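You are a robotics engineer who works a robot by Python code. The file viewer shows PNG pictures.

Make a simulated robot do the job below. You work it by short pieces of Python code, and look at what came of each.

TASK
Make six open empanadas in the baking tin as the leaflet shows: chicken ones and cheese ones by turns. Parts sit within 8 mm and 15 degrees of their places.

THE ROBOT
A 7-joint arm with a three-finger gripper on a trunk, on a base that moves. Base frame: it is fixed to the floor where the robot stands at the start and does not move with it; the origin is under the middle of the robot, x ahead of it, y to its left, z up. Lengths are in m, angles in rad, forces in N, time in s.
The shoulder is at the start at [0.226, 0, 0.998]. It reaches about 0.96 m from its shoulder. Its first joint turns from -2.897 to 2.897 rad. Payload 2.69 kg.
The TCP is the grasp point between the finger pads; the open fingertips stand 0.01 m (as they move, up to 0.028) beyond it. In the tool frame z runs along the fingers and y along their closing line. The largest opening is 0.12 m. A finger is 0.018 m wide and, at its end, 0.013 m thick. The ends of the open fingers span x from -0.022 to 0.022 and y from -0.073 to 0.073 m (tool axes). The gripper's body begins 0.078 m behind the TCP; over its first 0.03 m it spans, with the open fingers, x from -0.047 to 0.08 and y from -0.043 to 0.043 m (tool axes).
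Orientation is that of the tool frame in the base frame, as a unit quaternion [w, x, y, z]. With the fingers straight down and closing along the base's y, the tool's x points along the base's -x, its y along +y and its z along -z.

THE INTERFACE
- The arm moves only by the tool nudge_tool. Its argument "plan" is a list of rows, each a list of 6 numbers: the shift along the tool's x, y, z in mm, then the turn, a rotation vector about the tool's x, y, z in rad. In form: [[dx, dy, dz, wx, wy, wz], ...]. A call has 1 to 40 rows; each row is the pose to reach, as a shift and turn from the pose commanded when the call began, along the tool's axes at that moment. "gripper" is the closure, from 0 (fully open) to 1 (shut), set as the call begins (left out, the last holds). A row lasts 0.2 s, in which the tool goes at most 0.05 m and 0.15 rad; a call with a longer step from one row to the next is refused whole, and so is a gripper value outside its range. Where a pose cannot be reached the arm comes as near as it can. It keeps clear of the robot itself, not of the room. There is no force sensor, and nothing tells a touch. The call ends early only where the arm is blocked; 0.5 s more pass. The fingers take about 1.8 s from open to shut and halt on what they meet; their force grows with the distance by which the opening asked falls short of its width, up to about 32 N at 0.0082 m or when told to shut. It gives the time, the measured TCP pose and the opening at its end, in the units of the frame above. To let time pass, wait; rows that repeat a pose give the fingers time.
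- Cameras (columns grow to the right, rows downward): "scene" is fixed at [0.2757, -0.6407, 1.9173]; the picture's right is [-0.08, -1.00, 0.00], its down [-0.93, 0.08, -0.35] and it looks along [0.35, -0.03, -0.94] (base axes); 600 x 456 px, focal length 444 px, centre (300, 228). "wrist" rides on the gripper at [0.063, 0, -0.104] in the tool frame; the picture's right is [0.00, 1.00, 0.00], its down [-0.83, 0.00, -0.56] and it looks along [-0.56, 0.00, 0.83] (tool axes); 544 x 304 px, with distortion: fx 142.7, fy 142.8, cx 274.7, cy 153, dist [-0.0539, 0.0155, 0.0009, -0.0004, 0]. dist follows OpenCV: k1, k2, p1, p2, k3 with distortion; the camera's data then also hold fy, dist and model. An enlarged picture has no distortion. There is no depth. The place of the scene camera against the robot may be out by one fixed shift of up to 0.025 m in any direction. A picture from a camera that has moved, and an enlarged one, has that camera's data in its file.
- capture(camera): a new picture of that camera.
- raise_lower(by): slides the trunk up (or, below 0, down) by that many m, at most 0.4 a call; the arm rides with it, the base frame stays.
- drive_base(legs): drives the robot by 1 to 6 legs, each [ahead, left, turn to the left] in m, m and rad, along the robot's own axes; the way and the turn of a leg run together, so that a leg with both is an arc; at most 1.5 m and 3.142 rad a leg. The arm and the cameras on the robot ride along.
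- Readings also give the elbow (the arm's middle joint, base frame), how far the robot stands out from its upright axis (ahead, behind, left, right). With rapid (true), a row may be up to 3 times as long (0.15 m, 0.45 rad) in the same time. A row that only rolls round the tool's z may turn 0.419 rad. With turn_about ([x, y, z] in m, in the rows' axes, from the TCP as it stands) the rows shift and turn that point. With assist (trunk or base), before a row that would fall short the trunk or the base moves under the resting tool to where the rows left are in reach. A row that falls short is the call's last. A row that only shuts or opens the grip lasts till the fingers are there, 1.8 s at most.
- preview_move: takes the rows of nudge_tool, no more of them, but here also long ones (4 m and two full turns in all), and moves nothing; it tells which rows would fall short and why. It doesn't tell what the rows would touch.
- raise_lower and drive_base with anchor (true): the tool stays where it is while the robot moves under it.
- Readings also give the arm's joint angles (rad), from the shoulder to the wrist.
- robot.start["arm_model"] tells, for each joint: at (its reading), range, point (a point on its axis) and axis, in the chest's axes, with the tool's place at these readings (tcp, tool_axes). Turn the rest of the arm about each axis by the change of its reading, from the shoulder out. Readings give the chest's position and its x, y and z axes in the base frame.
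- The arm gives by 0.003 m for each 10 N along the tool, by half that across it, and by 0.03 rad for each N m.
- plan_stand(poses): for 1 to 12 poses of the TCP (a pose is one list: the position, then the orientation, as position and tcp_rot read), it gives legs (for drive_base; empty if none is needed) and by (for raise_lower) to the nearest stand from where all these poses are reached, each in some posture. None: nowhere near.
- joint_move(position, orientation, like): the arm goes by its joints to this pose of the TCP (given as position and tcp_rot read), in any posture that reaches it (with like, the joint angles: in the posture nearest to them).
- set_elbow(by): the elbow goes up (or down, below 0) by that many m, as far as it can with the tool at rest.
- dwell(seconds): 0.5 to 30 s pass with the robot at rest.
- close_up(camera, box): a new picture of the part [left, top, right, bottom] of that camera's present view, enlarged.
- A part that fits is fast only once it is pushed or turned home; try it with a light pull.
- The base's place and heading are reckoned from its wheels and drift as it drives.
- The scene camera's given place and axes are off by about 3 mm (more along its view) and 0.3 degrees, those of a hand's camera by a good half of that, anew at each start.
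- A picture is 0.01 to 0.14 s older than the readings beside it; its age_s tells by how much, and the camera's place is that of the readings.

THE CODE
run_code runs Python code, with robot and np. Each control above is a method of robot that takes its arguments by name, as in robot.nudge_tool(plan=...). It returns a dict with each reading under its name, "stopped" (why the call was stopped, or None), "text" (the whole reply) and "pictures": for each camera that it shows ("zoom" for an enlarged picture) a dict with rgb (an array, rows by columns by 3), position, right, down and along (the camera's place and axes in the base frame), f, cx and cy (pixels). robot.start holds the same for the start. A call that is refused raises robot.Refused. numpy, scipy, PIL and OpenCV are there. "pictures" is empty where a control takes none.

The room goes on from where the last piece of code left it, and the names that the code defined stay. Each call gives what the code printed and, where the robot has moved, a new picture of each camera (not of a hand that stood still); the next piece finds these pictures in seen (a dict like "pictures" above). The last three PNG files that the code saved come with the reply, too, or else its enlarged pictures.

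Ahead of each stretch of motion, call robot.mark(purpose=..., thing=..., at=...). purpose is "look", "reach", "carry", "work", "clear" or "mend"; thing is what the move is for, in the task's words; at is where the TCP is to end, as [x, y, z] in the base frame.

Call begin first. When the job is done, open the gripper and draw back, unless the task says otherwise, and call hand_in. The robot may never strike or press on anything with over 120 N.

Request:
begin()

```text
The code runs in /workdir/runs/start0.
clock: 0.0
position: [0.3487, -0.3537, 1.1353]
tcp_rot: [0.0, 0.0, 1.0, -0.001]
finger_gap: 0.1199
joint angles: [0.183, 2.1, 0.962, 1.7, 0.897, 2.011, 0.934]
elbow: [0.5156, -0.0841, 1.1974]
trunk travel left (down, up): [-0.575, 0.038]
robot x, y, heading: [0.0025, -0.0039, 0.003]
stands out: [0.592, 0.306, 0.306, 0.435]
chest position: [0.1265, 0.0003, 0.9971]
chest axes: [[1.0, 0.0, 0.0], [0.0, 1.0, 0.0], [0.0, 0.0, 1.0]]
at 0 s; pictures: scene, wrist
```

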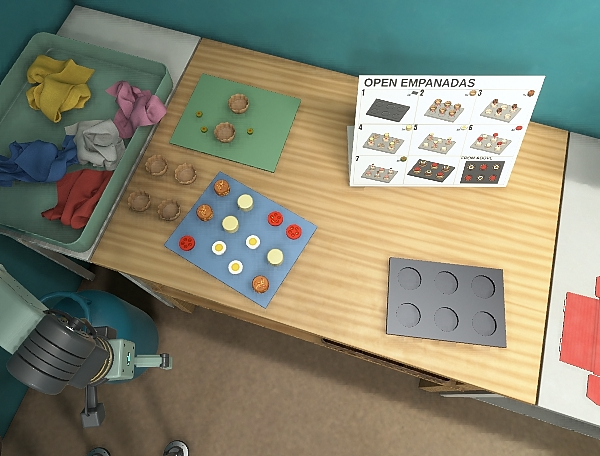

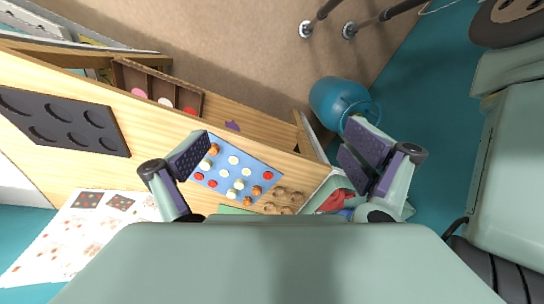

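```python
from PIL import Image
print(robot.start.keys())
print({k:v for k,v in robot.start.items() if k not in ('pictures','text')})
def save(r,name,key='zoom'):
    p=r['pictures'][key]; Image.fromarray(p['rgb']).save(name); return p
r=robot.close_up(camera='scene',box=[345,65,555,195]); p=save(r,'leaf.png'); print(r['text'], p['rgb'].shape,{k:v for k,v in p.items() if k!='rgb'})
r=robot.close_up(camera='scene',box=[115,60,325,220]); p=save(r,'a.png')
r=robot.close_up(camera='scene',box=[150,160,330,310]); p=save(r,'b.png')
```

```text
dict_keys(['stopped', 'text', 'clock', 'position', 'tcp_rot', 'finger_gap', 'joint angles', 'elbow', 'trunk travel left (down, up)', 'robot x, y, heading', 'stands out', 'chest position', 'chest axes', 'pictures', 'arm_model'])
{'stopped': None, 'clock': 0.0, 'position': [0.3487, -0.3537, 1.1353], 'tcp_rot': [0.0, 0.0, 1.0, -0.001], 'finger_gap': 0.1199, 'joint angles': [0.183, 2.1, 0.962, 1.7, 0.897, 2.011, 0.934], 'elbow': [0.5156, -0.0841, 1.1974], 'trunk travel left (down, up)': [-0.575, 0.038], 'robot x, y, heading': [0.0025, -0.0039, 0.003], 'stands out': [0.592, 0.306, 0.306, 0.435], 'chest position': [0.1265, 0.0003, 0.9971], 'chest axes': [[1.0, 0.0, 0.0], [0.0, 1.0, 0.0], [0.0, 0.0, 1.0]], 'arm_model': {'at': [0.18274, 2.1005, 0.96115, 1.69943, 0.89745, 2.00992, 0.93305], 'range': [[-2.86234, 2.86234], [-1.15192, 2.16421], [-2.56563, 2.56563], [0.03491, 2.56563], [-2.86234, 2.86234], [-2.00713, 2.00713], [-3.00197, 3.00197]], 'point': [[0.1, 0.0, 0.1], [0.1, 0.0, 0.0], [0.1917, -0.0169, 0.0546], [0.3902, -0.083, 0.1993], [0.3559, -0.1757, 0.2682], [0.224, -0.3538, 0.3723], [0.224, -0.3538, 0.3023]], 'axis': [[0.0, 0.0, -1.0], [-0.1817, -0.9833, 0.0], [0.8486, -0.1568, 0.5052], [0.3033, -0.6383, -0.7075], [-0.5387, -0.7273, 0.4253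], [0.8036, -0.5952, 0.0], [0.0, -0.0001, -1.0]], 'slides': [False, False, False, False, False, False, False], 'tcp': [0.224, -0.3538, 0.1369], 'tool_axes': [[-1.0, -0.0002, 0.0], [-0.0002, 1.0, -0.0001], [0.0, -0.0001, -1.0]]}}
2.86 times; it has an f, cx and cy of its own (456, 600, 3) {'position': array([ 0.2757, -0.6407,  1.9173]), 'right': array([-0.0808, -0.9967,  0.    ]), 'down': array([-0.9325,  0.0756, -0.3532]), 'along': array([ 0.3521, -0.0285, -0.9355]), 'f': 1270.0, 'cx': -128.6, 'cy': 508.0, 'age_s': 0.041}
at 0 s; pictures: leaf.png, a.png, b.png
```

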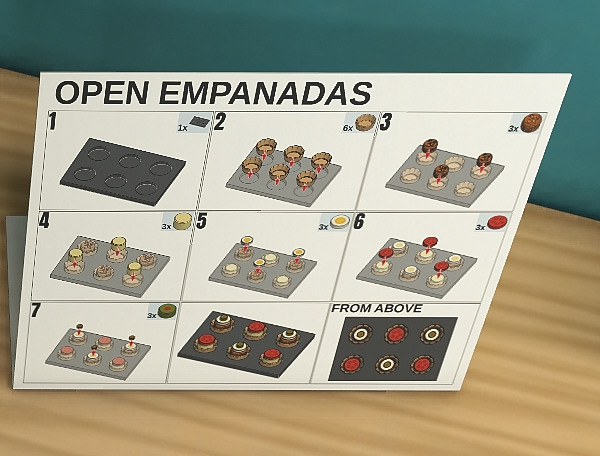

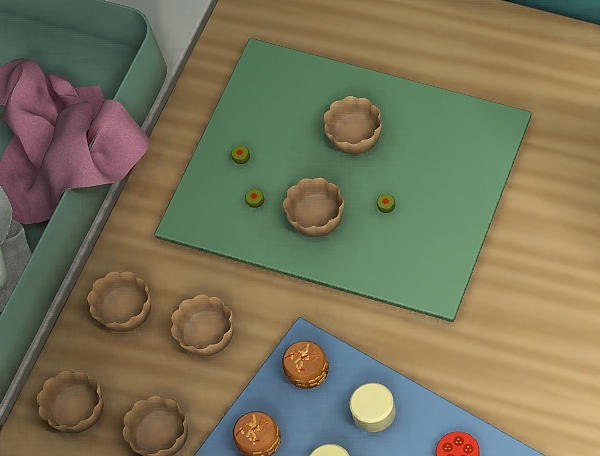

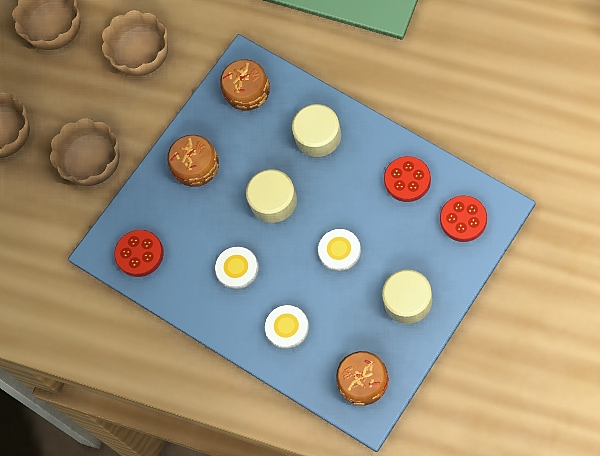

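```python
for i,b in enumerate([[415,95,540,145],[355,135,470,172],[410,135,525,205]]):
    r=robot.close_up(camera='scene',box=b); p=save(r,f'leaf{i}.png')
```

```text
at 0 s; pictures: leaf0.png, leaf1.png, leaf2.png
```

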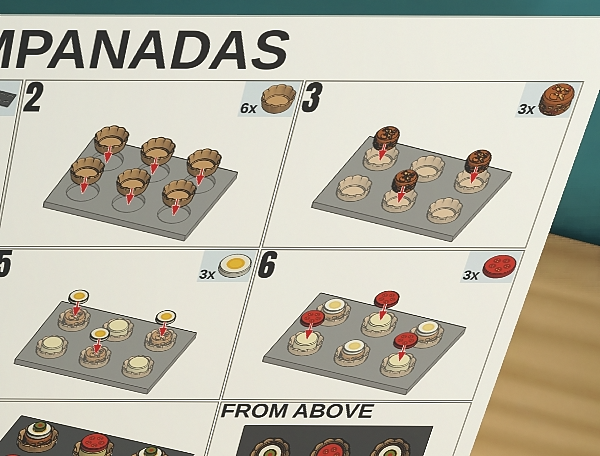

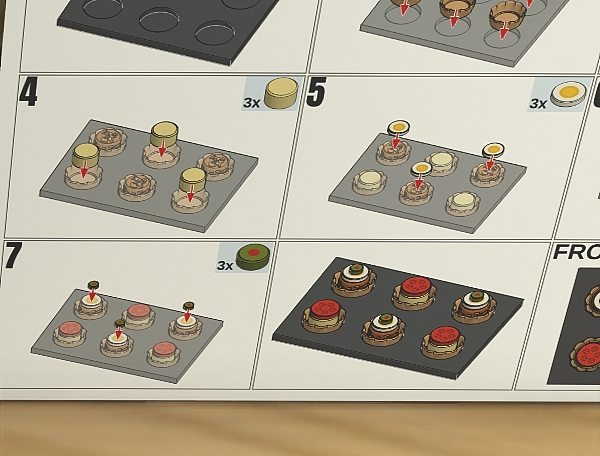

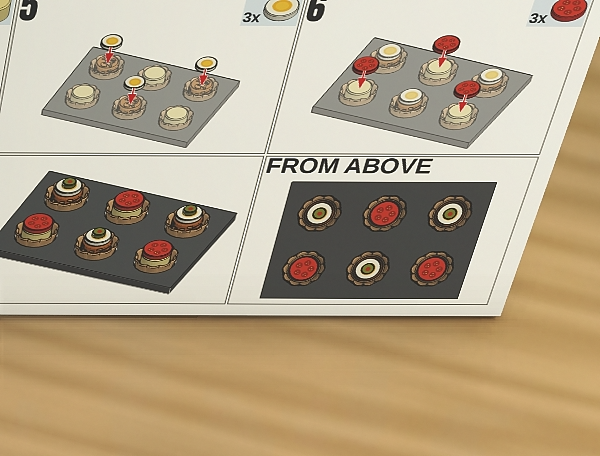

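```python
import cv2
def zoom(cam,box,name=None):
    r=robot.close_up(camera=cam,box=[int(v) for v in box]); p=r['pictures']['zoom']
    if name: Image.fromarray(p['rgb']).save(name)
    return p
W1=zoom('wrist',[180,120,315,220],'w1.png')
W2=zoom('wrist',[0,70,150,170],'w2.png')
S3=zoom('scene',[375,245,520,355],'s3.png')
for p in (W1,W2,S3): print({k:v for k,v in p.items() if k!='rgb'},p['rgb'].shape)
print({k:v for k,v in robot.start['pictures']['wrist'].items() if k!='rgb'})
```

```text
{'position': array([ 0.2869, -0.3548,  1.2385]), 'right': array([-0.0041,  1.    ,  0.0017]), 'down': array([0.8309, 0.0024, 0.5564]), 'along': array([ 0.5564,  0.0037, -0.8309]), 'f': 426.7, 'cx': 356.5, 'cy': 101.3, 'age_s': 0.039} (307, 544, 3)
{'position': array([ 0.2869, -0.3548,  1.2385]), 'right': array([-0.0041,  1.    ,  0.0017]), 'down': array([0.8309, 0.0024, 0.5564]), 'along': array([ 0.5564,  0.0037, -0.8309]), 'f': 420.6, 'cx': 862.2, 'cy': 255.7, 'age_s': 0.039} (307, 544, 3)
{'position': array([ 0.2757, -0.6407,  1.9173]), 'right': array([-0.0808, -0.9967,  0.    ]), 'down': array([-0.9325,  0.0756, -0.3532]), 'along': array([ 0.3521, -0.0285, -0.9355]), 'f': 1839.3, 'cx': -310.3, 'cy': -69.9, 'age_s': 0.041} (456, 600, 3)
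{'position': array([ 0.2869, -0.3548,  1.2385]), 'right': array([-0.0041,  1.    ,  0.0017]), 'down': array([0.8309, 0.0024, 0.5564]), 'along': array([ 0.5564,  0.0037, -0.8309]), 'f': 142.7, 'cx': 274.7, 'cy': 153.0, 'fy': 142.8, 'dist': array([-0.0539,  0.0155,  0.0009, -0.0004,  0.    ]), 'model': 'radial', 'age_s': 0.039}
at 0 s; pictures: w1.png, w2.png, s3.png
```

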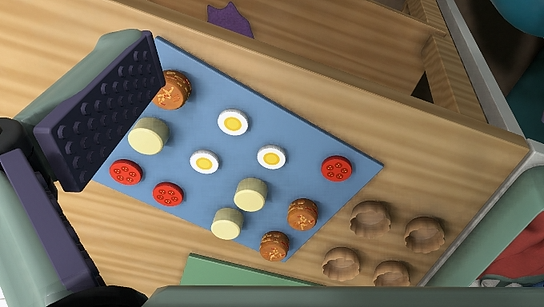

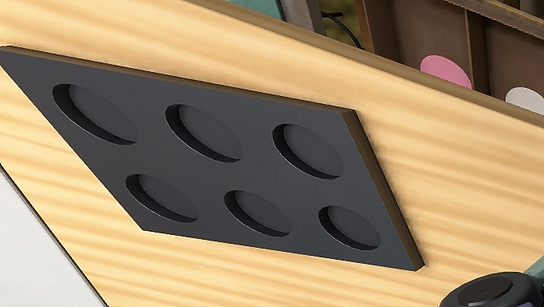

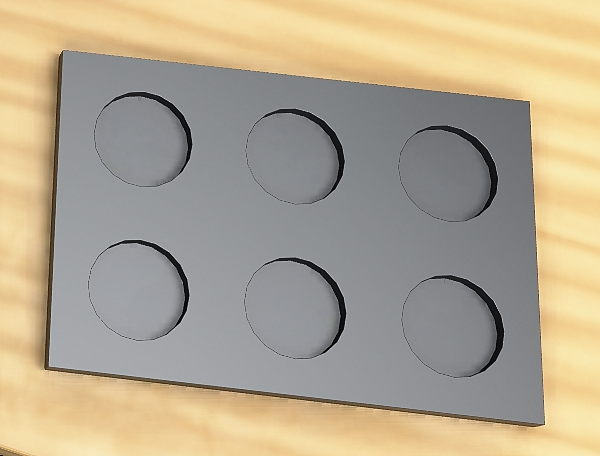

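```python
def ray(p,u,v):
    d=p['along']+p['right']*(u-p['cx'])/p['f']+p['down']*(v-p['cy'])/p['f']
    return np.array(p['position']),d/np.linalg.norm(d)
def onz(p,u,v,z):
    o,d=ray(p,u,v); return o+d*(z-o[2])/d[2]
def proj(p,X):
    r=np.array(X)-p['position']; z=r@p['along']
    return np.array([p['cx']+p['f']*(r@p['right'])/z,p['cy']+p['f']*(r@p['down'])/z])
def tri(rays):
    A=np.zeros((3,3));b=np.zeros(3)
    for o,d in rays:
        M=np.eye(3)-np.outer(d,d);A+=M;b+=M@o
    X=np.linalg.solve(A,b)
    return X,[np.linalg.norm(np.cross(X-o,d)) for o,d in rays]
np.set_printoptions(precision=4,suppress=True,linewidth=160)
SA=zoom('scene',[115,60,325,220]); SB=zoom('scene',[150,160,330,310])
pairs={'egg1':((236,266),(271,157)),'egg2':((339,247),(204,161)),'egg3':((286,325),(232,121)),'tom1':((138,251),(336,168)),'tom2':((407,177),(168,194)),'tom3':((463,217),(126,172)),'corner':((68,259),(384,166))}
for k,(a,b) in pairs.items():
    print(k,*tri([ray(SB,*a),ray(W1,*b)]))
for a,b in [((62,50),(415,270)),((529,101),(143,230)),((49,367),(342,110))]:
    print(*tri([ray(S3,*a),ray(W2,*b)]))
```

```text
egg1 [ 0.6495 -0.4614  0.8257] [np.float64(0.0004377239567513501), np.float64(0.0004377239567512353)]
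egg2 [ 0.6602 -0.5494  0.8223] [np.float64(0.0010451477811420306), np.float64(0.0010451477811418)]
egg3 [ 0.5941 -0.5023  0.8244] [np.float64(0.000960357385708974), np.float64(0.0009603573857090153)]
tom1 [ 0.67   -0.3785  0.8241] [np.float64(0.0010260498783660902), np.float64(0.0010260498783661212)]
tom2 [ 0.7205 -0.611   0.8218] [np.float64(0.0005679568098031473), np.float64(0.0005679568098031116)]
tom3 [ 0.6797 -0.6568  0.8216] [np.float64(0.00033696759152140773), np.float64(0.00033696759152108757)]
corner [ 0.6701 -0.3165  0.8191] [np.float64(0.00017540422231613383), np.float64(0.00017540422231614164)]
[ 0.5898 -0.8986  0.8207] [np.float64(0.000488077460752824), np.float64(0.0004880774607529693)]
[ 0.5352 -1.1813  0.8182] [np.float64(2.0201841486213015e-05), np.float64(2.0201841486171873e-05)]
[ 0.3996 -0.8623  0.8166] [np.float64(0.00010977454105651713), np.float64(0.00010977454105648597)]
at 0 s; pictures: 011_zoom.png, 012_zoom.png
```

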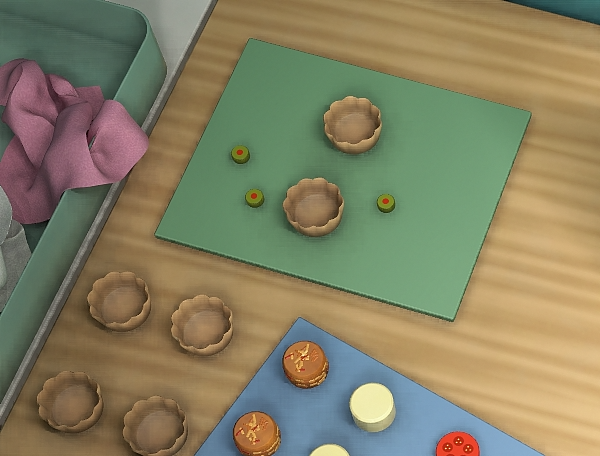

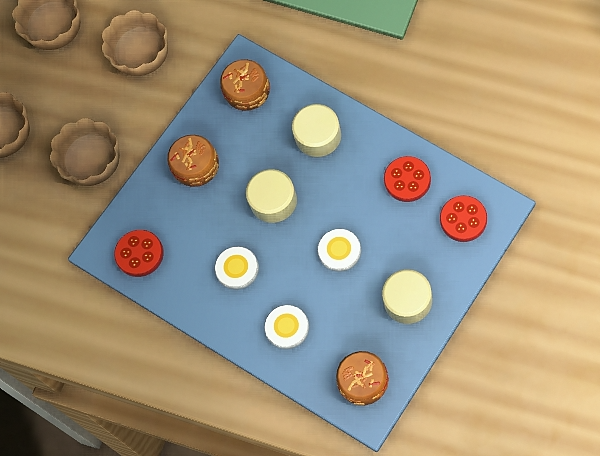

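```python
S0=robot.start['pictures']['scene']
for n,(u,v) in {'tableNL':(90,261),'tableNR':(536,403),'tableFL':(202,38),'tableFR':(569,131),'leafBL':(349,186),'leafBR':(507,186)}.items(): print(n,onz(S0,u,v,0.81))
sh={}
for i,(u,v) in enumerate([(352,120),(313,203),(118,297),(202,321),(69,398),(154,423)]):
    sh[i]=onz(SA,u,v,0.83); print('shell',i,sh[i])
for (u,v) in [(240,152),(254,195),(386,201)]: print('olive',onz(SA,u,v,0.825))
wells=[onz(S3,u,v,0.82) for u,v in [(143,139),(295,156),(448,173),(139,290),(295,308),(452,326)]]
print(np.array(wells))
for n,(u,v) in {'ch1':(244,80),'ch2':(192,156),'ch3':(362,375),'k1':(316,125),'k2':(270,190),'k3':(407,292)}.items(): print(n,onz(SB,u,v,0.84))
print('shell dia',np.linalg.norm(onz(SA,323,121,.83)-onz(SA,382,121,.83)))
print('well dia',np.linalg.norm(onz(S3,245,308,.82)-onz(S3,346,308,.82)))
print('egg dia',np.linalg.norm(onz(SB,215,266,.82)-onz(SB,258,266,.82)))
print('tom dia',np.linalg.norm(onz(SB,384,177,.82)-onz(SB,431,177,.82)))
print('cheese dia',np.linalg.norm(onz(SB,382,292,.84)-onz(SB,432,292,.84)))
print('chick dia',np.linalg.norm(onz(SB,336,375,.84)-onz(SB,388,375,.84)))
print('olive dia',np.linalg.norm(onz(SA,376,201,.82)-onz(SA,395,201,.82)))
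zoom('scene',[130,135,210,205],'z1.png');zoom('scene',[190,165,270,235],'z2.png');zoom('scene',[185,85,265,150],'z3.png')
```

```text
tableNL [ 0.6453 -0.1249  0.81  ]
tableNR [ 0.216  -1.1847  0.81  ]
tableFL [ 1.3604 -0.4164  0.81  ]
tableFR [ 0.9293 -1.4768  0.81  ]
leafBL [ 0.8051 -0.8193  0.81  ]
leafBR [ 0.7698 -1.2542  0.81  ]
shell 0 [ 1.0923 -0.5254  0.83  ]
shell 1 [ 0.996  -0.4834  0.83  ]
shell 2 [ 0.905  -0.2926  0.83  ]
shell 3 [ 0.8722 -0.3741  0.83  ]
shell 4 [ 0.8007 -0.2503  0.83  ]
shell 5 [ 0.7686 -0.3305  0.83  ]
olive [ 1.0661 -0.4097  0.825 ]
olive [ 1.0136 -0.4237  0.825 ]
olive [ 0.9958 -0.5559  0.825 ]
[[ 0.5302 -0.9394  0.82  ]
 [ 0.5122 -1.0299  0.82  ]
 [ 0.4943 -1.1205  0.82  ]
 [ 0.4394 -0.9216  0.82  ]
 [ 0.4215 -1.0119  0.82  ]
 [ 0.4036 -1.1021  0.82  ]]
ch1 [ 0.8174 -0.4733  0.84  ]
ch2 [ 0.7481 -0.4271  0.84  ]
ch3 [ 0.5431 -0.564   0.84  ]
k1 [ 0.7688 -0.535   0.84  ]
k2 [ 0.7111 -0.4935  0.84  ]
k3 [ 0.6106 -0.6048  0.84  ]
shell dia 0.06059106853414197
well dia 0.059771097735582104
egg dia 0.03671542346395829
tom dia 0.041137075740113965
cheese dia 0.041616825242088804
chick dia 0.042322871969250726
olive dia 0.019179943173191896
at 0 s; pictures: z1.png, z2.png, z3.png
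```

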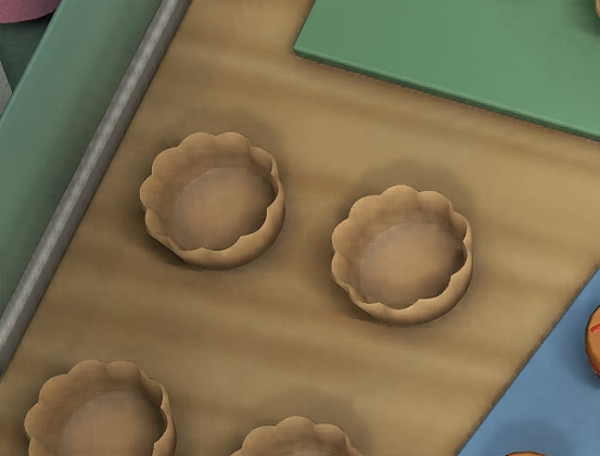

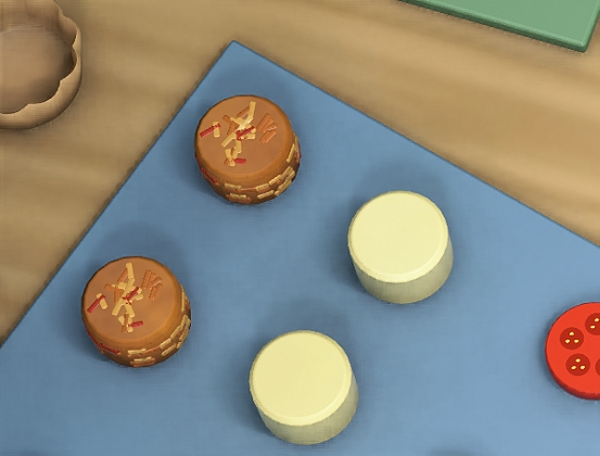

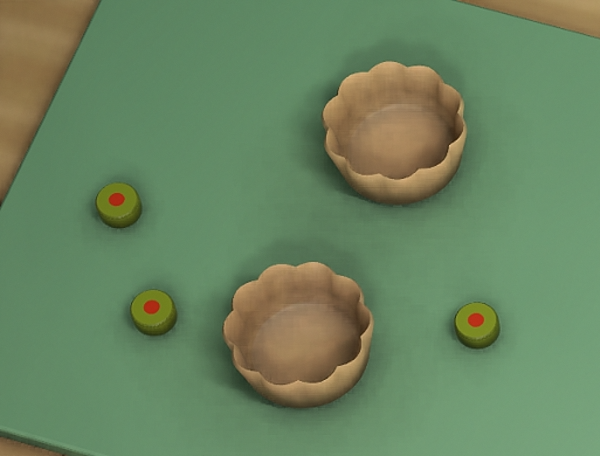

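```python
zoom('scene',[0,260,260,456],'z1.png');zoom('wrist',[250,0,544,165],'z2.png');zoom('wrist',[30,0,330,170],'z3.png')
from scipy.spatial.transform import Rotation as Rot
def Rdown(yaw,tilt=0):
    # yaw: heading of -tool x ; tilt>0: fingers lean outward (toward heading)
    R0=np.array([[-1,0,0],[0,1,0],[0,0,-1.]])
    return Rot.from_euler('z',yaw).as_matrix()@Rot.from_euler('y',-tilt).as_matrix()@R0
def q(R):
    x,y,z,w=Rot.from_matrix(R).as_quat(); return [float(w),float(x),float(y),float(z)]
def Rq(qq): return Rot.from_quat([qq[1],qq[2],qq[3],qq[0]]).as_matrix()
print(Rdown(0,0.3)[:,2])
pts=[sh[0],sh[4],sh[2],np.array([1.066,-0.41,.82]),wells[2],wells[5],wells[3],np.array([.543,-.564,.82])]
for tilt in (0,0.2,0.35):
    poses=[[float(p[0]),float(p[1]),0.83]+q(Rdown(-0.4,tilt)) for p in pts]
    r=robot.plan_stand(poses=poses); print(r['text'])
```

```text
[ 0.2955  0.     -0.9553]
legs: None
by: None
legs: None
by: None
legs: None
by: None
at 0 s; pictures: scene, wrist, z1.png, z2.png, z3.png
```

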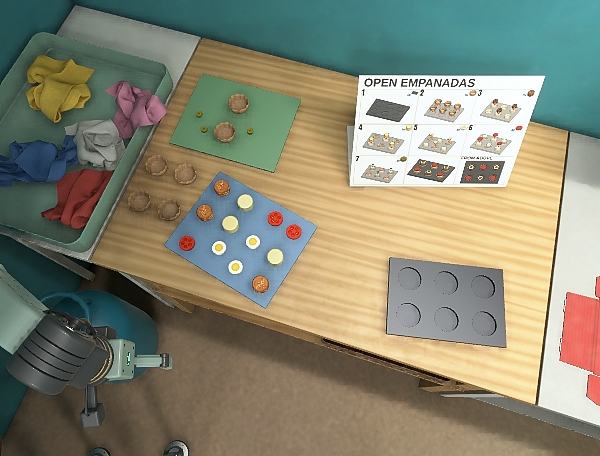

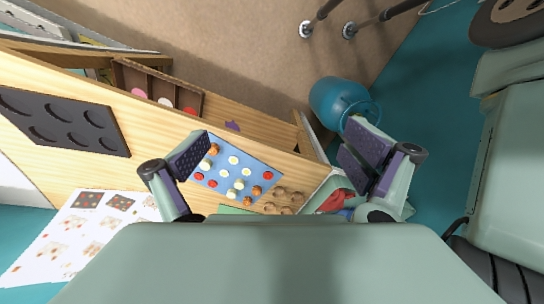

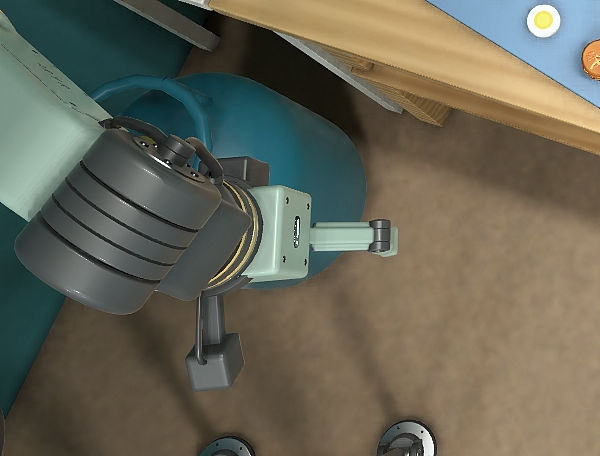

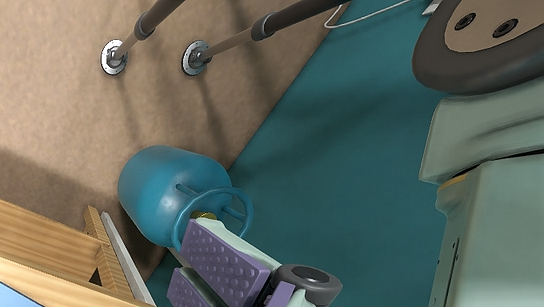

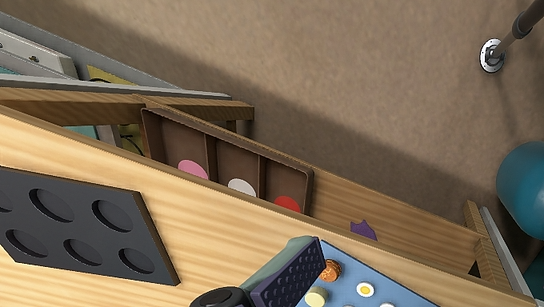

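```python
AM=robot.start['arm_model']
at=np.array(AM['at']);PT=np.array(AM['point']);AX=np.array(AM['axis']);AX/=np.linalg.norm(AX,axis=1)[:,None];RG=np.array(AM['range'])
def fk(qj,full=False):
    R=np.eye(3);t=np.zeros(3);pts=[];axs=[]
    for i in range(7):
        pts.append(R@PT[i]+t);axs.append(R@AX[i])
        Ri=Rot.from_rotvec(AX[i]*(qj[i]-at[i])).as_matrix()
        t=t+R@(PT[i]-Ri@PT[i]);R=R@Ri
    p=R@np.array(AM['tcp'])+t;Rt=R@np.array(AM['tool_axes']).T
    return (p,Rt,np.array(pts),np.array(axs)) if full else (p,Rt)
for j4 in (0.035,0.2,0.4,0.6,0.8,1.0,2.566):
    qq=at.copy();qq[3]=j4;_,_,P,_=fk(qq,True);print(j4,np.linalg.norm(P[5]-P[1]))
def ps(pl):
    r=robot.plan_stand(poses=[[float(p[0]),float(p[1]),float(z)]+q(Rdown(y,t)) for p,z,y,t in pl]); return r['text'].replace('\n',' ')
print(ps([(sh[0],.83,-.4,0)]))
print(ps([(sh[0],.83,-.4,0.3)]))
print(ps([(wells[2],.83,-1.2,0)]))
print(ps([(wells[2],.83,-1.2,0),(wells[5],.83,-1.2,0),(sh[2],.83,0,0),(sh[4],.83,0,0)]))
print(ps([(wells[2],.83,-1.2,0),(wells[5],.83,-1.2,0),(sh[2],.83,0,0),(sh[4],.83,0,0),(sh[1],.83,0,0)]))
print(ps([(wells[2],.83,-1.2,0),(wells[5],.83,-1.2,0),(sh[2],.83,0,0),(sh[4],.83,0,0),([1.066,-.41],.83,0,0)]))
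print(ps([(wells[2],.83,-1.2,0),(wells[5],.83,-1.2,0),(sh[2],.83,0,0),(sh[4],.83,0,0),(sh[0],.83,0,0)]))
print(ps([(wells[0],.83,-1.2,0),(sh[0],.83,0,0)]))
```

```text
0.035 0.7211530600781102
0.2 0.7234752136192504
0.4 0.7196930291336672
0.6 0.7087199099117574
0.8 0.6906654957388706
1.0 0.6657101803629308
2.566 0.27202546044865017
legs: None by: None
legs: [[0.15, -0.45, 0.0]] by: 0.0
legs: [[0.075, -0.6, 0.0]] by: 0.0
legs: [[0.15, -0.525, 0.0]] by: 0.0
legs: [[0.15, -0.525, 0.0]] by: 0.0
legs: None by: None
legs: None by: None
legs: None by: None
at 0 s; pictures: scene, wrist
```

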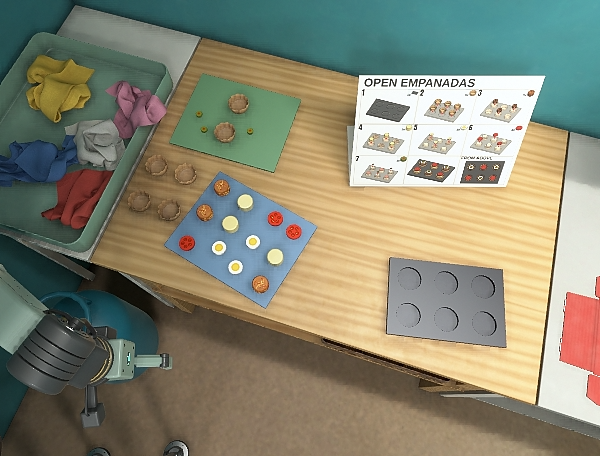

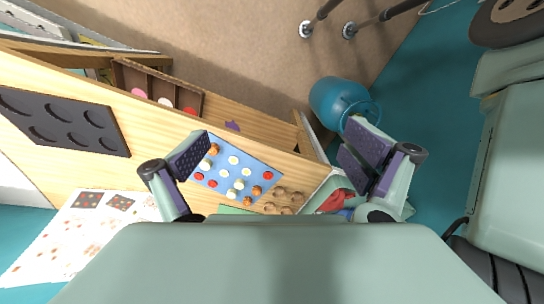

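```python
F1=zoom('wrist',[130,120,230,215],'z1.png');F2=zoom('wrist',[325,105,435,215],'z2.png');Z3=zoom('wrist',[295,65,395,145],'z3.png')
ZS=zoom('scene',[0,260,260,456])
for p in (F1,F2,Z3): print({k:v for k,v in p.items() if k!='rgb'},p['rgb'].shape)
```

```text
{'position': array([ 0.2869, -0.3548,  1.2385]), 'right': array([-0.0041,  1.    ,  0.0017]), 'down': array([0.8309, 0.0024, 0.5564]), 'along': array([ 0.5564,  0.0037, -0.8309]), 'f': 442.3, 'cx': 575.7, 'cy': 106.9, 'age_s': 0.039} (307, 544, 3)
{'position': array([ 0.2869, -0.3548,  1.2385]), 'right': array([-0.0041,  1.    ,  0.0017]), 'down': array([0.8309, 0.0024, 0.5564]), 'along': array([ 0.5564,  0.0037, -0.8309]), 'f': 380.0, 'cx': -19.9, 'cy': 134.5, 'age_s': 0.039} (307, 544, 3)
{'position': array([ 0.2869, -0.3548,  1.2385]), 'right': array([-0.0041,  1.    ,  0.0017]), 'down': array([0.8309, 0.0024, 0.5564]), 'along': array([ 0.5564,  0.0037, -0.8309]), 'f': 521.0, 'cx': 4.9, 'cy': 336.4, 'age_s': 0.039} (307, 544, 3)
at 0 s; pictures: z1.png, z2.png, z3.png
```

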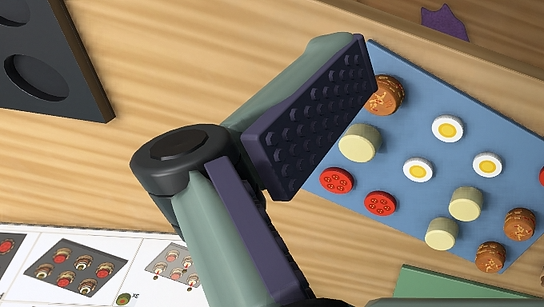

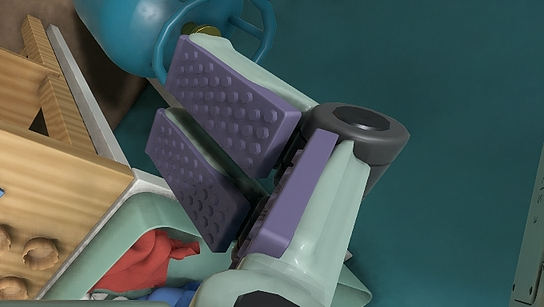

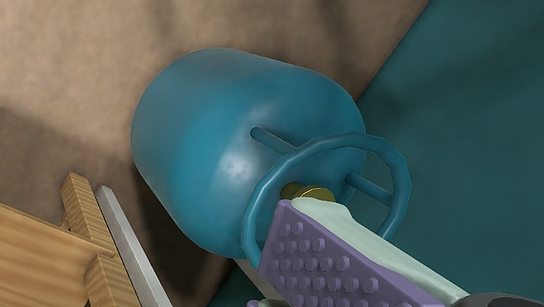

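```python
def tool_ray(p,u,v,pos,qq):
    R=Rq(qq);o,d=ray(p,u,v);return R.T@(o-np.array(pos)),R.T@d
def on_y(p,u,v,y,pos,qq):
    o,d=tool_ray(p,u,v,pos,qq);return o+d*(y-o[1])/d[1]
st=robot.start
for uv in [(362,36),(377,85),(268,138),(283,198)]: print(on_y(F1,*uv,-0.06,st['position'],st['tcp_rot']))
for uv in [(181,37),(166,84),(286,113),(259,176),(158,111),(145,151),(238,203),(214,250)]: print(on_y(F2,*uv,0.06,st['position'],st['tcp_rot']))
print(Rq(st['tcp_rot']).T@(F1['position']-st['position']))
# bottle: bottom outline on the floor
P=np.array([onz(Z3,u,v,0.02) for u,v in [(133,140),(137,105),(152,78),(180,56),(215,47)]]);print(P)
P2=np.array([onz(ZS,u,v,0.02) for u,v in [(348,135),(364,170),(364,215),(345,255),(310,280),(275,290)]]);print(P2)
def circ(P):
    A=np.c_[2*P[:,:2],np.ones(len(P))];s=np.linalg.lstsq(A,(P[:,:2]**2).sum(1),rcond=None)[0];return s[:2],np.sqrt(s[2]+s[0]**2+s[1]**2)
print(circ(P),circ(P2))
print('leg',tri([ray(Z3,73,173),ray(ZS,440,124)]))
```

```text
[ 0.0096 -0.06    0.01  ]
[-0.0066 -0.06    0.0105]
[ 0.0093 -0.06   -0.0357]
[-0.0035 -0.06   -0.0389]
[0.0226 0.06   0.0084]
[0.0067 0.06   0.0088]
[ 0.0235  0.06   -0.0382]
[ 0.0084  0.06   -0.0396]
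[-0.0033  0.06    0.0086]
[-0.0206  0.06    0.0091]
[-0.0012  0.06   -0.038 ]
[-0.0178  0.06   -0.0381]
[ 0.0618 -0.0013 -0.1032]
[[ 0.5706 -0.0635  0.02  ]
 [ 0.4976 -0.0651  0.02  ]
 [ 0.4445 -0.0411  0.02  ]
 [ 0.4032  0.0103  0.02  ]
 [ 0.3866  0.079   0.02  ]]
[[ 0.639  -0.0351  0.02  ]
 [ 0.5731 -0.0664  0.02  ]
 [ 0.4936 -0.0689  0.02  ]
 [ 0.4275 -0.0377  0.02  ]
 [ 0.3904  0.0218  0.02  ]
 [ 0.3787  0.0819  0.02  ]]
(array([0.5311, 0.0751]), np.float64(0.1442539381517769)) (array([0.5327, 0.0797]), np.float64(0.15451258256269534))
leg (array([ 0.6597, -0.1874, -0.0392]), [np.float64(0.003403030532490134), np.float64(0.0034030305324900243)])
at 0 s; pictures: none, as the robot has not moved
```

```python
from scipy.optimize import least_squares
TH=np.arctan2(-(0.6453-0.216),(1.1847-0.1249)); nv=np.array([np.cos(TH),np.sin(TH)]); tv=np.array([-nv[1],nv[0]]); print(TH, nv@[0.6453,-0.1249])
def nt(p): return np.array([nv@p[:2],tv@p[:2]])
def xy(n,t): return n*nv+t*tv
def ik(p,R,base,cz,q0):
    Rb=Rot.from_euler('z',base[2]).as_matrix(); c=np.array([base[0],base[1],0])+Rb@np.array([0.124,0.004,0])+[0,0,cz]
    pc=Rb.T@(np.array(p)-c);Rc=Rb.T@R
    def f(x):
        a,b=fk(x);return np.r_[(a-pc)*100,Rot.from_matrix(b@Rc.T).as_rotvec()*30,0.02*(x-q0)]
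    s=least_squares(f,np.clip(q0,RG[:,0]+.02,RG[:,1]-.02),bounds=(RG[:,0]+.01,RG[:,1]-.01))
    return s.x,np.linalg.norm(s.fun[:3])*10,np.linalg.norm(s.fun[3:6])/30
A=np.r_[xy(0.315,-0.26),TH];print(A)
for cz in (0.997,1.03):
  for nm,p,yaw in [('s0',sh[0],1.19),('s2',sh[2],1.19),('s5',sh[5],1.19),('w2',wells[2],0),('w5',wells[5],0),('w3',wells[3],0)]:
    for z in (0.84,0.92):
        x,e,er=ik([p[0],p[1],z],Rdown(yaw),A,cz,at);print(cz,nm,z,x.round(2),round(e,1),round(er,3))
```

```text
-0.3848749344849262 0.6449861919315821
[ 0.1943 -0.3592 -0.3849]
0.997 s0 0.84 [-0.62  1.69  1.57  0.72  1.5   1.66  1.47] 0.0 0.0
0.997 s0 0.92 [-0.54  1.8   1.54  0.55  1.48  1.78  1.55] 0.0 0.0
0.997 s2 0.84 [-1.52  1.63  1.42  1.7   1.49  1.71  1.38] 0.0 0.0
0.997 s2 0.92 [-1.47  1.65  1.24  1.63  1.47  1.9   1.38] 0.0 0.0
0.997 s5 0.84 [-1.74  1.48  1.29  2.2   1.48  1.85  1.11] 0.0 0.0
0.997 s5 0.92 [-1.67  1.53  1.09  2.12  1.34  2.    1.07] 0.0 0.0
0.997 w2 0.84 [0.65 1.69 1.56 0.79 1.49 1.66 1.31] 0.0 0.0
0.997 w2 0.92 [0.72 1.8  1.53 0.65 1.46 1.77 1.37] 0.0 0.0
0.997 w5 0.84 [0.69 1.7  1.56 0.99 1.47 1.65 1.07] 0.0 0.0
0.997 w5 0.92 [0.73 1.8  1.51 0.88 1.43 1.76 1.12] 0.0 0.0
0.997 w3 0.84 [0.17 1.73 1.49 1.85 1.4  1.61 0.72] 0.0 0.0
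0.997 w3 0.92 [0.18 1.83 1.37 1.78 1.27 1.7  0.75] 0.0 0.0
1.03 s0 0.84 [-0.64  1.65  1.59  0.75  1.51  1.62  1.45] 0.0 0.0
1.03 s0 0.92 [-0.59  1.75  1.54  0.64  1.48  1.73  1.5 ] 0.0 0.0
1.03 s2 0.84 [-1.53  1.63  1.51  1.71  1.5   1.63  1.38] 0.0 0.0
1.03 s2 0.92 [-1.49  1.63  1.31  1.66  1.48  1.83  1.38] 0.0 0.0
1.03 s5 0.84 [-1.78  1.55  1.43  2.22  1.5   1.7   1.12] 0.0 0.0
1.03 s5 0.92 [-1.68  1.45  1.14  2.16  1.42  2.    1.08] 0.0 0.0
1.03 w2 0.84 [0.64 1.65 1.58 0.82 1.51 1.61 1.29] 0.0 0.0
1.03 w2 0.92 [0.68 1.75 1.54 0.73 1.47 1.73 1.34] 0.0 0.0
1.03 w5 0.84 [0.68 1.65 1.58 1.01 1.5  1.61 1.07] 0.0 0.0
1.03 w5 0.92 [0.71 1.76 1.53 0.94 1.44 1.72 1.1 ] 0.0 0.0
1.03 w3 0.84 [0.17 1.68 1.54 1.87 1.46 1.57 0.72] 0.0 0.0
1.03 w3 0.92 [0.18 1.79 1.42 1.81 1.32 1.66 0.74] 0.0 0.0
at 0 s; pictures: none, as the robot has not moved
```

```python
last=robot.start
def leg_to(cur,goal):
    th=goal[2]-cur[2];d=Rot.from_euler('z',-cur[2]).as_matrix()[:2,:2]@(np.array(goal[:2])-cur[:2])
    if abs(th)>1e-4:
        V=np.array([[np.sin(th),-(1-np.cos(th))],[1-np.cos(th),np.sin(th)]])/th; d=np.linalg.solve(V,d)
    return [float(d[0]),float(d[1]),float(th)]
g=np.r_[xy(0.27,-0.26),TH]
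L=leg_to(np.array(last['robot x, y, heading']),g);print(g,L)
robot.mark(purpose='reach',thing='shell',at=[float(sh[0][0]),float(sh[0][1]),0.84])
last=robot.drive_base(legs=[L]);print(last['text'])
```

```text
[ 0.1526 -0.3423 -0.3849] [0.21296786221197164, -0.3057194313708216, -0.3878749344849262]
clock: 2.8
position: [0.3396, -0.8009, 1.1343]
tcp_rot: [0.001, 0.19, 0.982, 0.001]
finger_gap: 0.1199
joint angles: [0.183, 2.101, 0.962, 1.698, 0.897, 2.011, 0.934]
elbow: [0.5961, -0.6107, 1.1965]
trunk travel left (down, up): [-0.575, 0.038]
robot x, y, heading: [0.1464, -0.3407, -0.379]
stands out: [0.592, 0.306, 0.306, 0.436]
chest position: [0.2644, -0.3886, 0.9982]
chest axes: [[0.9284, -0.3716, -0.0004], [0.3716, 0.9284, 0.0006], [0.0002, -0.0007, 1.0]]
at 3 s; pictures: scene, wrist
```

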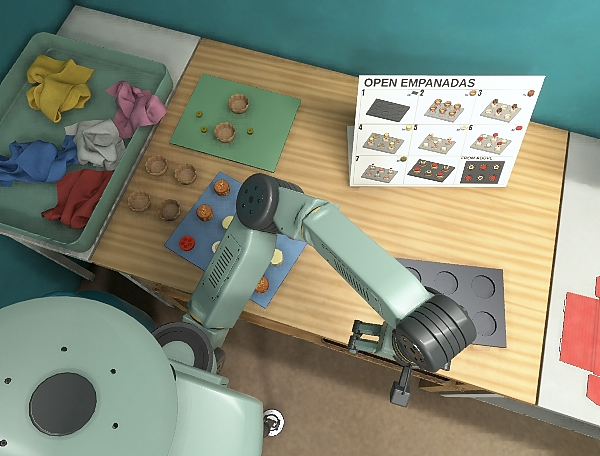

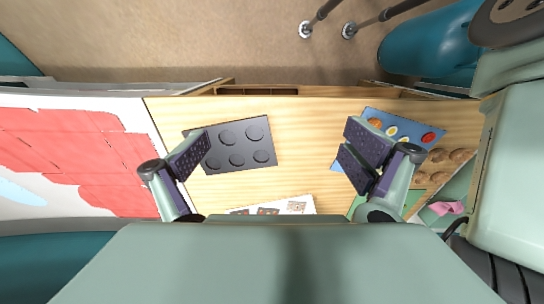

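```python
T1=zoom('wrist',[175,95,295,180],'z1.png');B1=zoom('wrist',[330,85,470,190],'z2.png')
for uv in [(100,),(400,)]: pass
print({k:v for k,v in T1.items() if k!='rgb'})
E1=zoom('wrist',[200,50,400,130],'z3.png')
```

```text
{'position': array([ 0.28  , -0.7785,  1.2391]), 'right': array([0.3673, 0.9301, 0.002 ]), 'down': array([ 0.7728, -0.3063,  0.5559]), 'along': array([ 0.5177, -0.2027, -0.8312]), 'f': 501.3, 'cx': 416.3, 'cy': 210.2, 'age_s': 0.038}
at 3 s; pictures: z1.png, z2.png, z3.png
```

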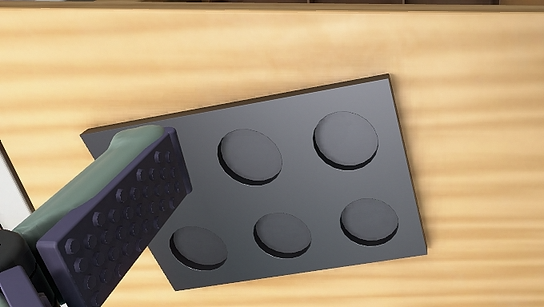

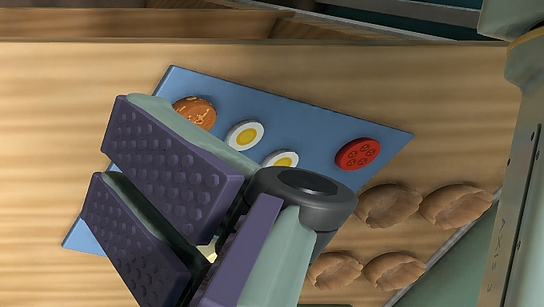

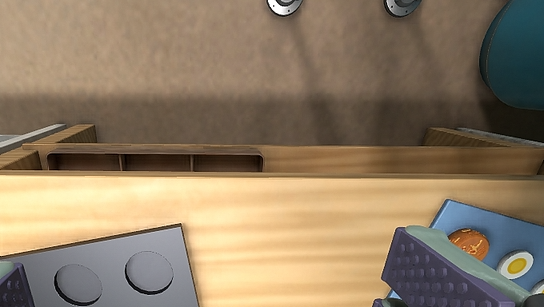

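```python
print('egg3',*tri([ray(B1,246,136),ray(W1,232,121)]))
print('tom1',*tri([ray(B1,360,153),ray(W1,336,168)]))
print('corner',*tri([ray(B1,415,135),ray(W1,384,166)]))
print('tinFL',*tri([ray(T1,426,254),ray(W2,415,270)]))
print('tinNL',*tri([ray(T1,387,78),ray(W2,342,110)]))
print('tinFR',*tri([ray(T1,176,290),ray(W2,143,230)]))
for uv in [(50,175),(272,177),(500,180)]: print(nt(onz(E1,*uv,0.81)))
```

```text
egg3 [ 0.5882 -0.4996  0.8348] [np.float64(0.002231101651425908), np.float64(0.0022311016514260083)]
tom1 [ 0.6595 -0.3786  0.8361] [np.float64(0.0009174587819150774), np.float64(0.0009174587819150564)]
corner [ 0.6645 -0.317   0.8269] [np.float64(0.0010662154767681422), np.float64(0.001066215476768258)]
tinFL [ 0.5858 -0.8884  0.8304] [np.float64(0.00283859314325035), np.float64(0.002838593143250367)]
tinNL [ 0.4004 -0.8528  0.8255] [np.float64(0.0031795545037004965), np.float64(0.0031795545037004384)]
tinFR [ 0.5312 -1.1594  0.8311] [np.float64(0.003147443079936278), np.float64(0.003147443079936211)]
[ 0.6432 -0.7804]
[ 0.6433 -0.5371]
[ 0.6443 -0.2848]
at 3 s; pictures: none, as the robot has not moved
```

```python
last=robot.drive_base(legs=[[0.045,0.0,0.0]]);print(last['text'])
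VIEWS={}
def wz(name,box,fn=None):
    p=zoom('wrist',box,fn);p=dict(p);p['tcp']=np.array(last['position']);p['R']=Rq(last['tcp_rot']);VIEWS[name]=p;return p
T2=wz('T2',[175,85,285,165],'z1.png');B2=wz('B2',[335,80,465,160],'z2.png')
def cur(): return np.array(last['position']),Rq(last['tcp_rot'])
def yaw_of(R): return float(np.arctan2(-R[1,0],-R[0,0]))
def path_pts(P,rad):
    # polyline with rounded corners
    P=[np.array(p,float) for p in P];out=[P[0]]
    for i in range(1,len(P)-1):
        a,b,c=P[i-1],P[i],P[i+1];r=rad[i-1] if hasattr(rad,'__len__') else rad
        la,lc=np.linalg.norm(a-b),np.linalg.norm(c-b)
        ra=min(r,la*(0.5 if i>1 else 0.75));rc=min(r,lc*(0.5 if i<len(P)-2 else 0.75))
        s=b+(a-b)/la*ra;e=b+(c-b)/lc*rc
        for u in np.linspace(0,1,15): out.append((1-u)**2*s+2*u*(1-u)*b+u*u*e)
    out.append(P[-1]);return np.array(out)
def make_rows(wps,R1=None,rad=0.06,vmax=0.046,v0=0.02,v1=0.012,acc=0.012,rs=(0.0,1.0),wmax=0.135):
    p0,R0=cur()
    if R1 is None: R1=R0
    C=path_pts([p0]+list(wps),rad);S=np.r_[0,np.cumsum(np.linalg.norm(np.diff(C,axis=0),axis=1))];Lt=S[-1]
    rv=Rot.from_matrix(R0.T@R1).as_rotvec();ang=np.linalg.norm(rv)
    def frac(s):
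        u=np.clip((s/Lt-rs[0])/(rs[1]-rs[0]),0,1);return 0.5*u+0.5*u*u*(3-2*u)
    ss=np.linspace(0,Lt,600)
    v=np.minimum(vmax,np.minimum(np.sqrt(v0**2*.5+2*acc*ss),np.sqrt(v1**2*.5+2*acc*(Lt-ss))))
    dw=np.gradient(frac(ss),ss)*ang
    v=np.minimum(v,wmax/np.maximum(dw,1e-9))
    tt=np.r_[0,np.cumsum(np.diff(ss)/(0.5*(v[1:]+v[:-1])))];N=max(1,int(np.ceil(tt[-1])))
    rows=[];pts=[]
    for k in range(1,N+1):
        s=np.interp(tt[-1]*k/N,tt,ss);p=np.array([np.interp(s,S,C[:,j]) for j in range(3)]);pts.append(p)
        rows.append([float(x) for x in np.r_[R0.T@(p-p0)*1000,rv*frac(s)]])
    return rows,np.array(pts)
def show(r):
    print('t',r['clock'],'pos',r['position'],'yaw %.3f'%yaw_of(Rq(r['tcp_rot'])),'zax',Rq(r['tcp_rot'])[:,2].round(3),'gap',r['finger_gap'],'q',r['joint angles'],'elb',r['elbow'],'trunk',r['trunk travel left (down, up)'],'stopped',r['stopped'])
def go(wps,R1=None,grip=None,**kw):
    global last
    rows,pts=make_rows(wps,R1,**kw)
    a=dict(plan=rows)
    if grip is not None: a['gripper']=float(grip)
    last=robot.nudge_tool(**a);show(last);print('  rows',len(rows),'err mm',((np.array(last['position'])-wps[-1])*1000).round(1))
    if last['stopped']: print(last['text'])
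    return last
def prev(wps,R1=None,**kw):
    rows,pts=make_rows(wps,R1,**kw);r=robot.preview_move(plan=rows);print(len(rows),r['text']);return r
s0=np.r_[xy(1.19,-0.08),0.84]
prev([np.r_[xy(0.9,-0.25),1.06],np.r_[xy(1.12,-0.08),0.98]],Rdown(1.19),rad=0.2)
prev([np.r_[xy(0.9,-0.25),1.06],np.r_[xy(1.19,-0.08),0.93],s0],Rdown(1.19),rad=0.2)
```

```text
clock: 4.0
position: [0.3823, -0.8168, 1.134]
tcp_rot: [0.0, 0.19, 0.982, 0.0]
finger_gap: 0.1199
joint angles: [0.183, 2.101, 0.962, 1.7, 0.897, 2.011, 0.934]
elbow: [0.6349, -0.6289, 1.1976]
trunk travel left (down, up): [-0.575, 0.038]
robot x, y, heading: [0.1874, -0.3604, -0.378]
stands out: [0.592, 0.306, 0.306, 0.435]
chest position: [0.3056, -0.4051, 0.9982]
chest axes: [[0.9287, -0.3709, -0.0005], [0.3709, 0.9287, 0.0], [0.0005, -0.0001, 1.0]]
18 every row is in reach
21 every row is in reach
at 4 s; pictures: scene, wrist, z1.png, z2.png
```

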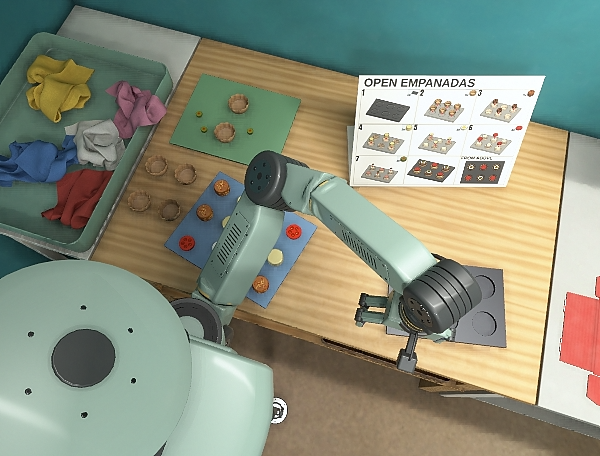

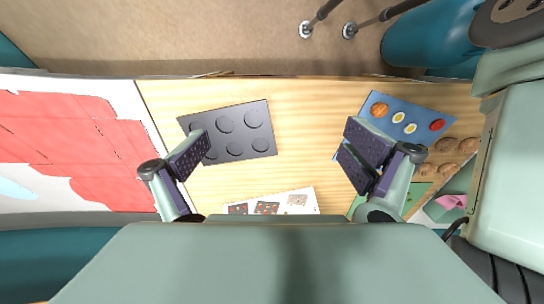

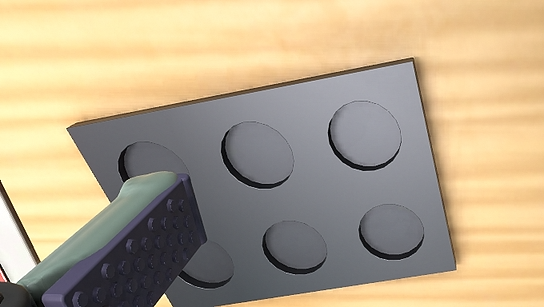

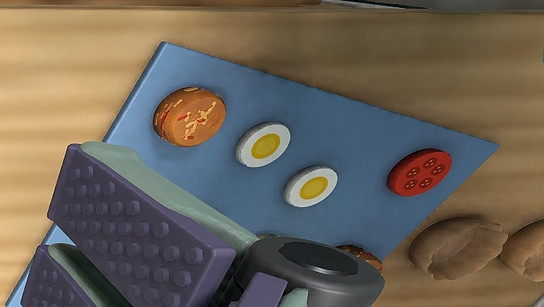

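```python
robot.mark(purpose='reach',thing='shell',at=[float(s0[0]),float(s0[1]),0.845])
go([np.r_[xy(0.92,-0.25),1.05],np.r_[xy(1.175,-0.09),0.95]],Rdown(1.19),grip=0.33,rad=0.2)
H0=wz('H0',[190,20,360,200],'z1.png')
```

```text
t 8.3 pos [1.0547, -0.5221, 0.9493] yaw 1.191 zax [-0.006 -0.002 -1.   ] gap 0.08 q [-0.686, 1.834, 1.48, 0.82, 1.429, 1.819, 1.407] elb [0.7401, -0.3698, 1.0943] trunk [-0.575, 0.038] stopped None
  rows 19 err mm [-0.6  2.5 -0.7]
at 8 s; pictures: scene, wrist, z1.png
```

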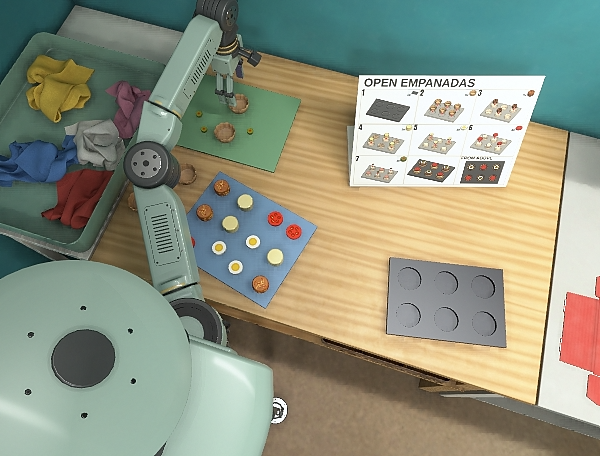

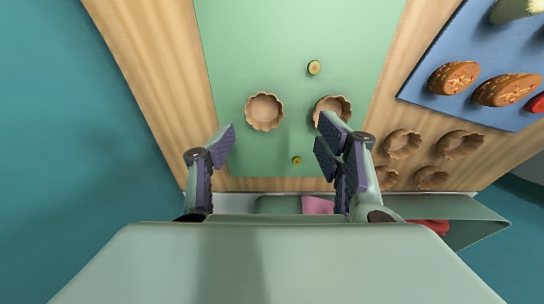

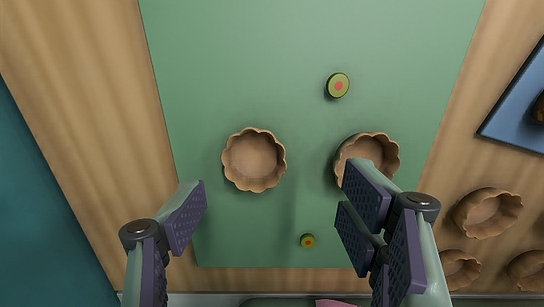

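```python
H0s=wz('H0s',[225,85,305,135],'z1.png');H0b=wz('H0b',[385,20,544,150],'z2.png');H0f=wz('H0f',[195,100,365,190],'z3.png')
```

```text
at 8 s; pictures: z1.png, z2.png, z3.png
```

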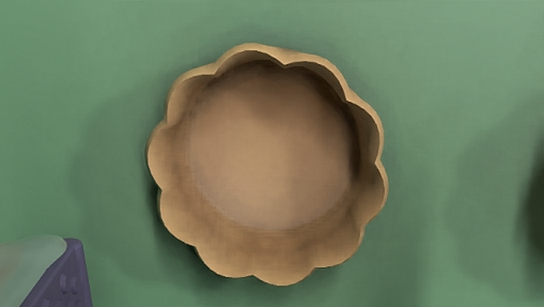

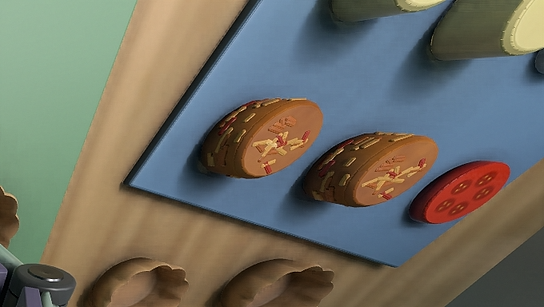

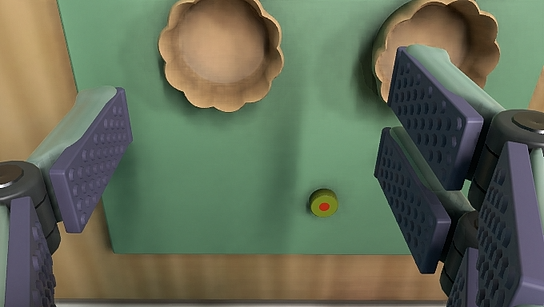

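```python
print('corner',*tri([ray(H0b,394,267),ray(B2,501,145)]))
print('tom1',*tri([ray(H0b,466,192),ray(B2,422,173)]))
print('corner w scene',*tri([ray(H0b,394,267),ray(SB,68,259)]))
print('cornerFL w scene',*tri([ray(H0b,128,185),ray(SB,238,34)]))
print('olive w scene',*tri([ray(H0f,324,207),ray(SA,240,152)]))
print('olive2 w scene',*tri([ray(H0,339,86),ray(SA,386,201)]))
print('gcorner w scene',*tri([ray(H0f,113,252),ray(SA,250,38)]))
for uv in [(124,88),(132,141),(66,171),(82,230)]: print(on_y(H0f,*uv,-0.04,last['position'],last['tcp_rot']))
for uv in [(399,48),(388,102),(466,119),(383,129),(375,175)]: print(on_y(H0f,*uv,0.04,last['position'],last['tcp_rot']))
print(Rq(last['tcp_rot']).T@(H0f['position']-last['position']))
for z in (0.82,0.83,0.84,0.85): print(z,onz(H0s,268,164,z),np.linalg.norm(onz(H0s,147,160,z)-onz(H0s,388,180,z)))
```

```text
corner [ 0.6659 -0.3176  0.8261] [np.float64(0.0019139987251410545), np.float64(0.0019139987251410803)]
tom1 [ 0.6635 -0.3798  0.8347] [np.float64(0.0019102735009673385), np.float64(0.0019102735009673315)]
corner w scene [ 0.6673 -0.3192  0.8256] [np.float64(0.0006219746939065134), np.float64(0.0006219746939064311)]
cornerFL w scene [ 0.8702 -0.4668  0.8279] [np.float64(6.43792856817766e-05), np.float64(6.437928568172346e-05)]
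olive w scene [ 1.0527 -0.4143  0.8417] [np.float64(0.001442883365948454), np.float64(0.0014428833659484682)]
olive2 w scene [ 0.9853 -0.5553  0.8413] [np.float64(0.001779216275365745), np.float64(0.0017792162753658763)]
gcorner w scene [ 1.1983 -0.4229  0.8327] [np.float64(0.0032373259972694746), np.float64(0.003237325997269603)]
[ 0.0112 -0.04    0.0233]
[-0.0066 -0.04    0.0223]
[ 0.0127 -0.04   -0.0259]
[-0.0033 -0.04   -0.026 ]
[0.0248 0.04   0.0194]
[0.0081 0.04   0.0203]
[ 0.0258  0.04   -0.0274]
[-0.0011  0.04    0.0204]
[-0.018  0.04   0.02 ]
[ 0.0634 -0.0006 -0.1047]
0.82 [ 1.0742 -0.5196  0.82  ] 0.06644321733075846
0.83 [ 1.0724 -0.5222  0.83  ] 0.06360618840971834
0.84 [ 1.0706 -0.5248  0.84  ] 0.06076915948867841
0.85 [ 1.0688 -0.5275  0.85  ] 0.05793213056763829
at 8 s; pictures: none, as the robot has not moved
```

```python
go([np.array([1.0697,-0.526,0.888])],Rdown(1.19))
H1s=wz('H1s',[215,85,335,160],'z1.png');H1=wz('H1',[150,40,420,200],'z2.png')
```

```text
t 9.5 pos [1.0705, -0.5272, 0.8893] yaw 1.189 zax [ 0.006 -0.001 -1.   ] gap 0.08 q [-0.675, 1.752, 1.52, 0.826, 1.47, 1.724, 1.408] elb [0.7491, -0.3746, 1.064] trunk [-0.575, 0.038] stopped None
  rows 4 err mm [ 0.8 -1.2  1.3]
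at 10 s; pictures: scene, wrist, z1.png, z2.png
```

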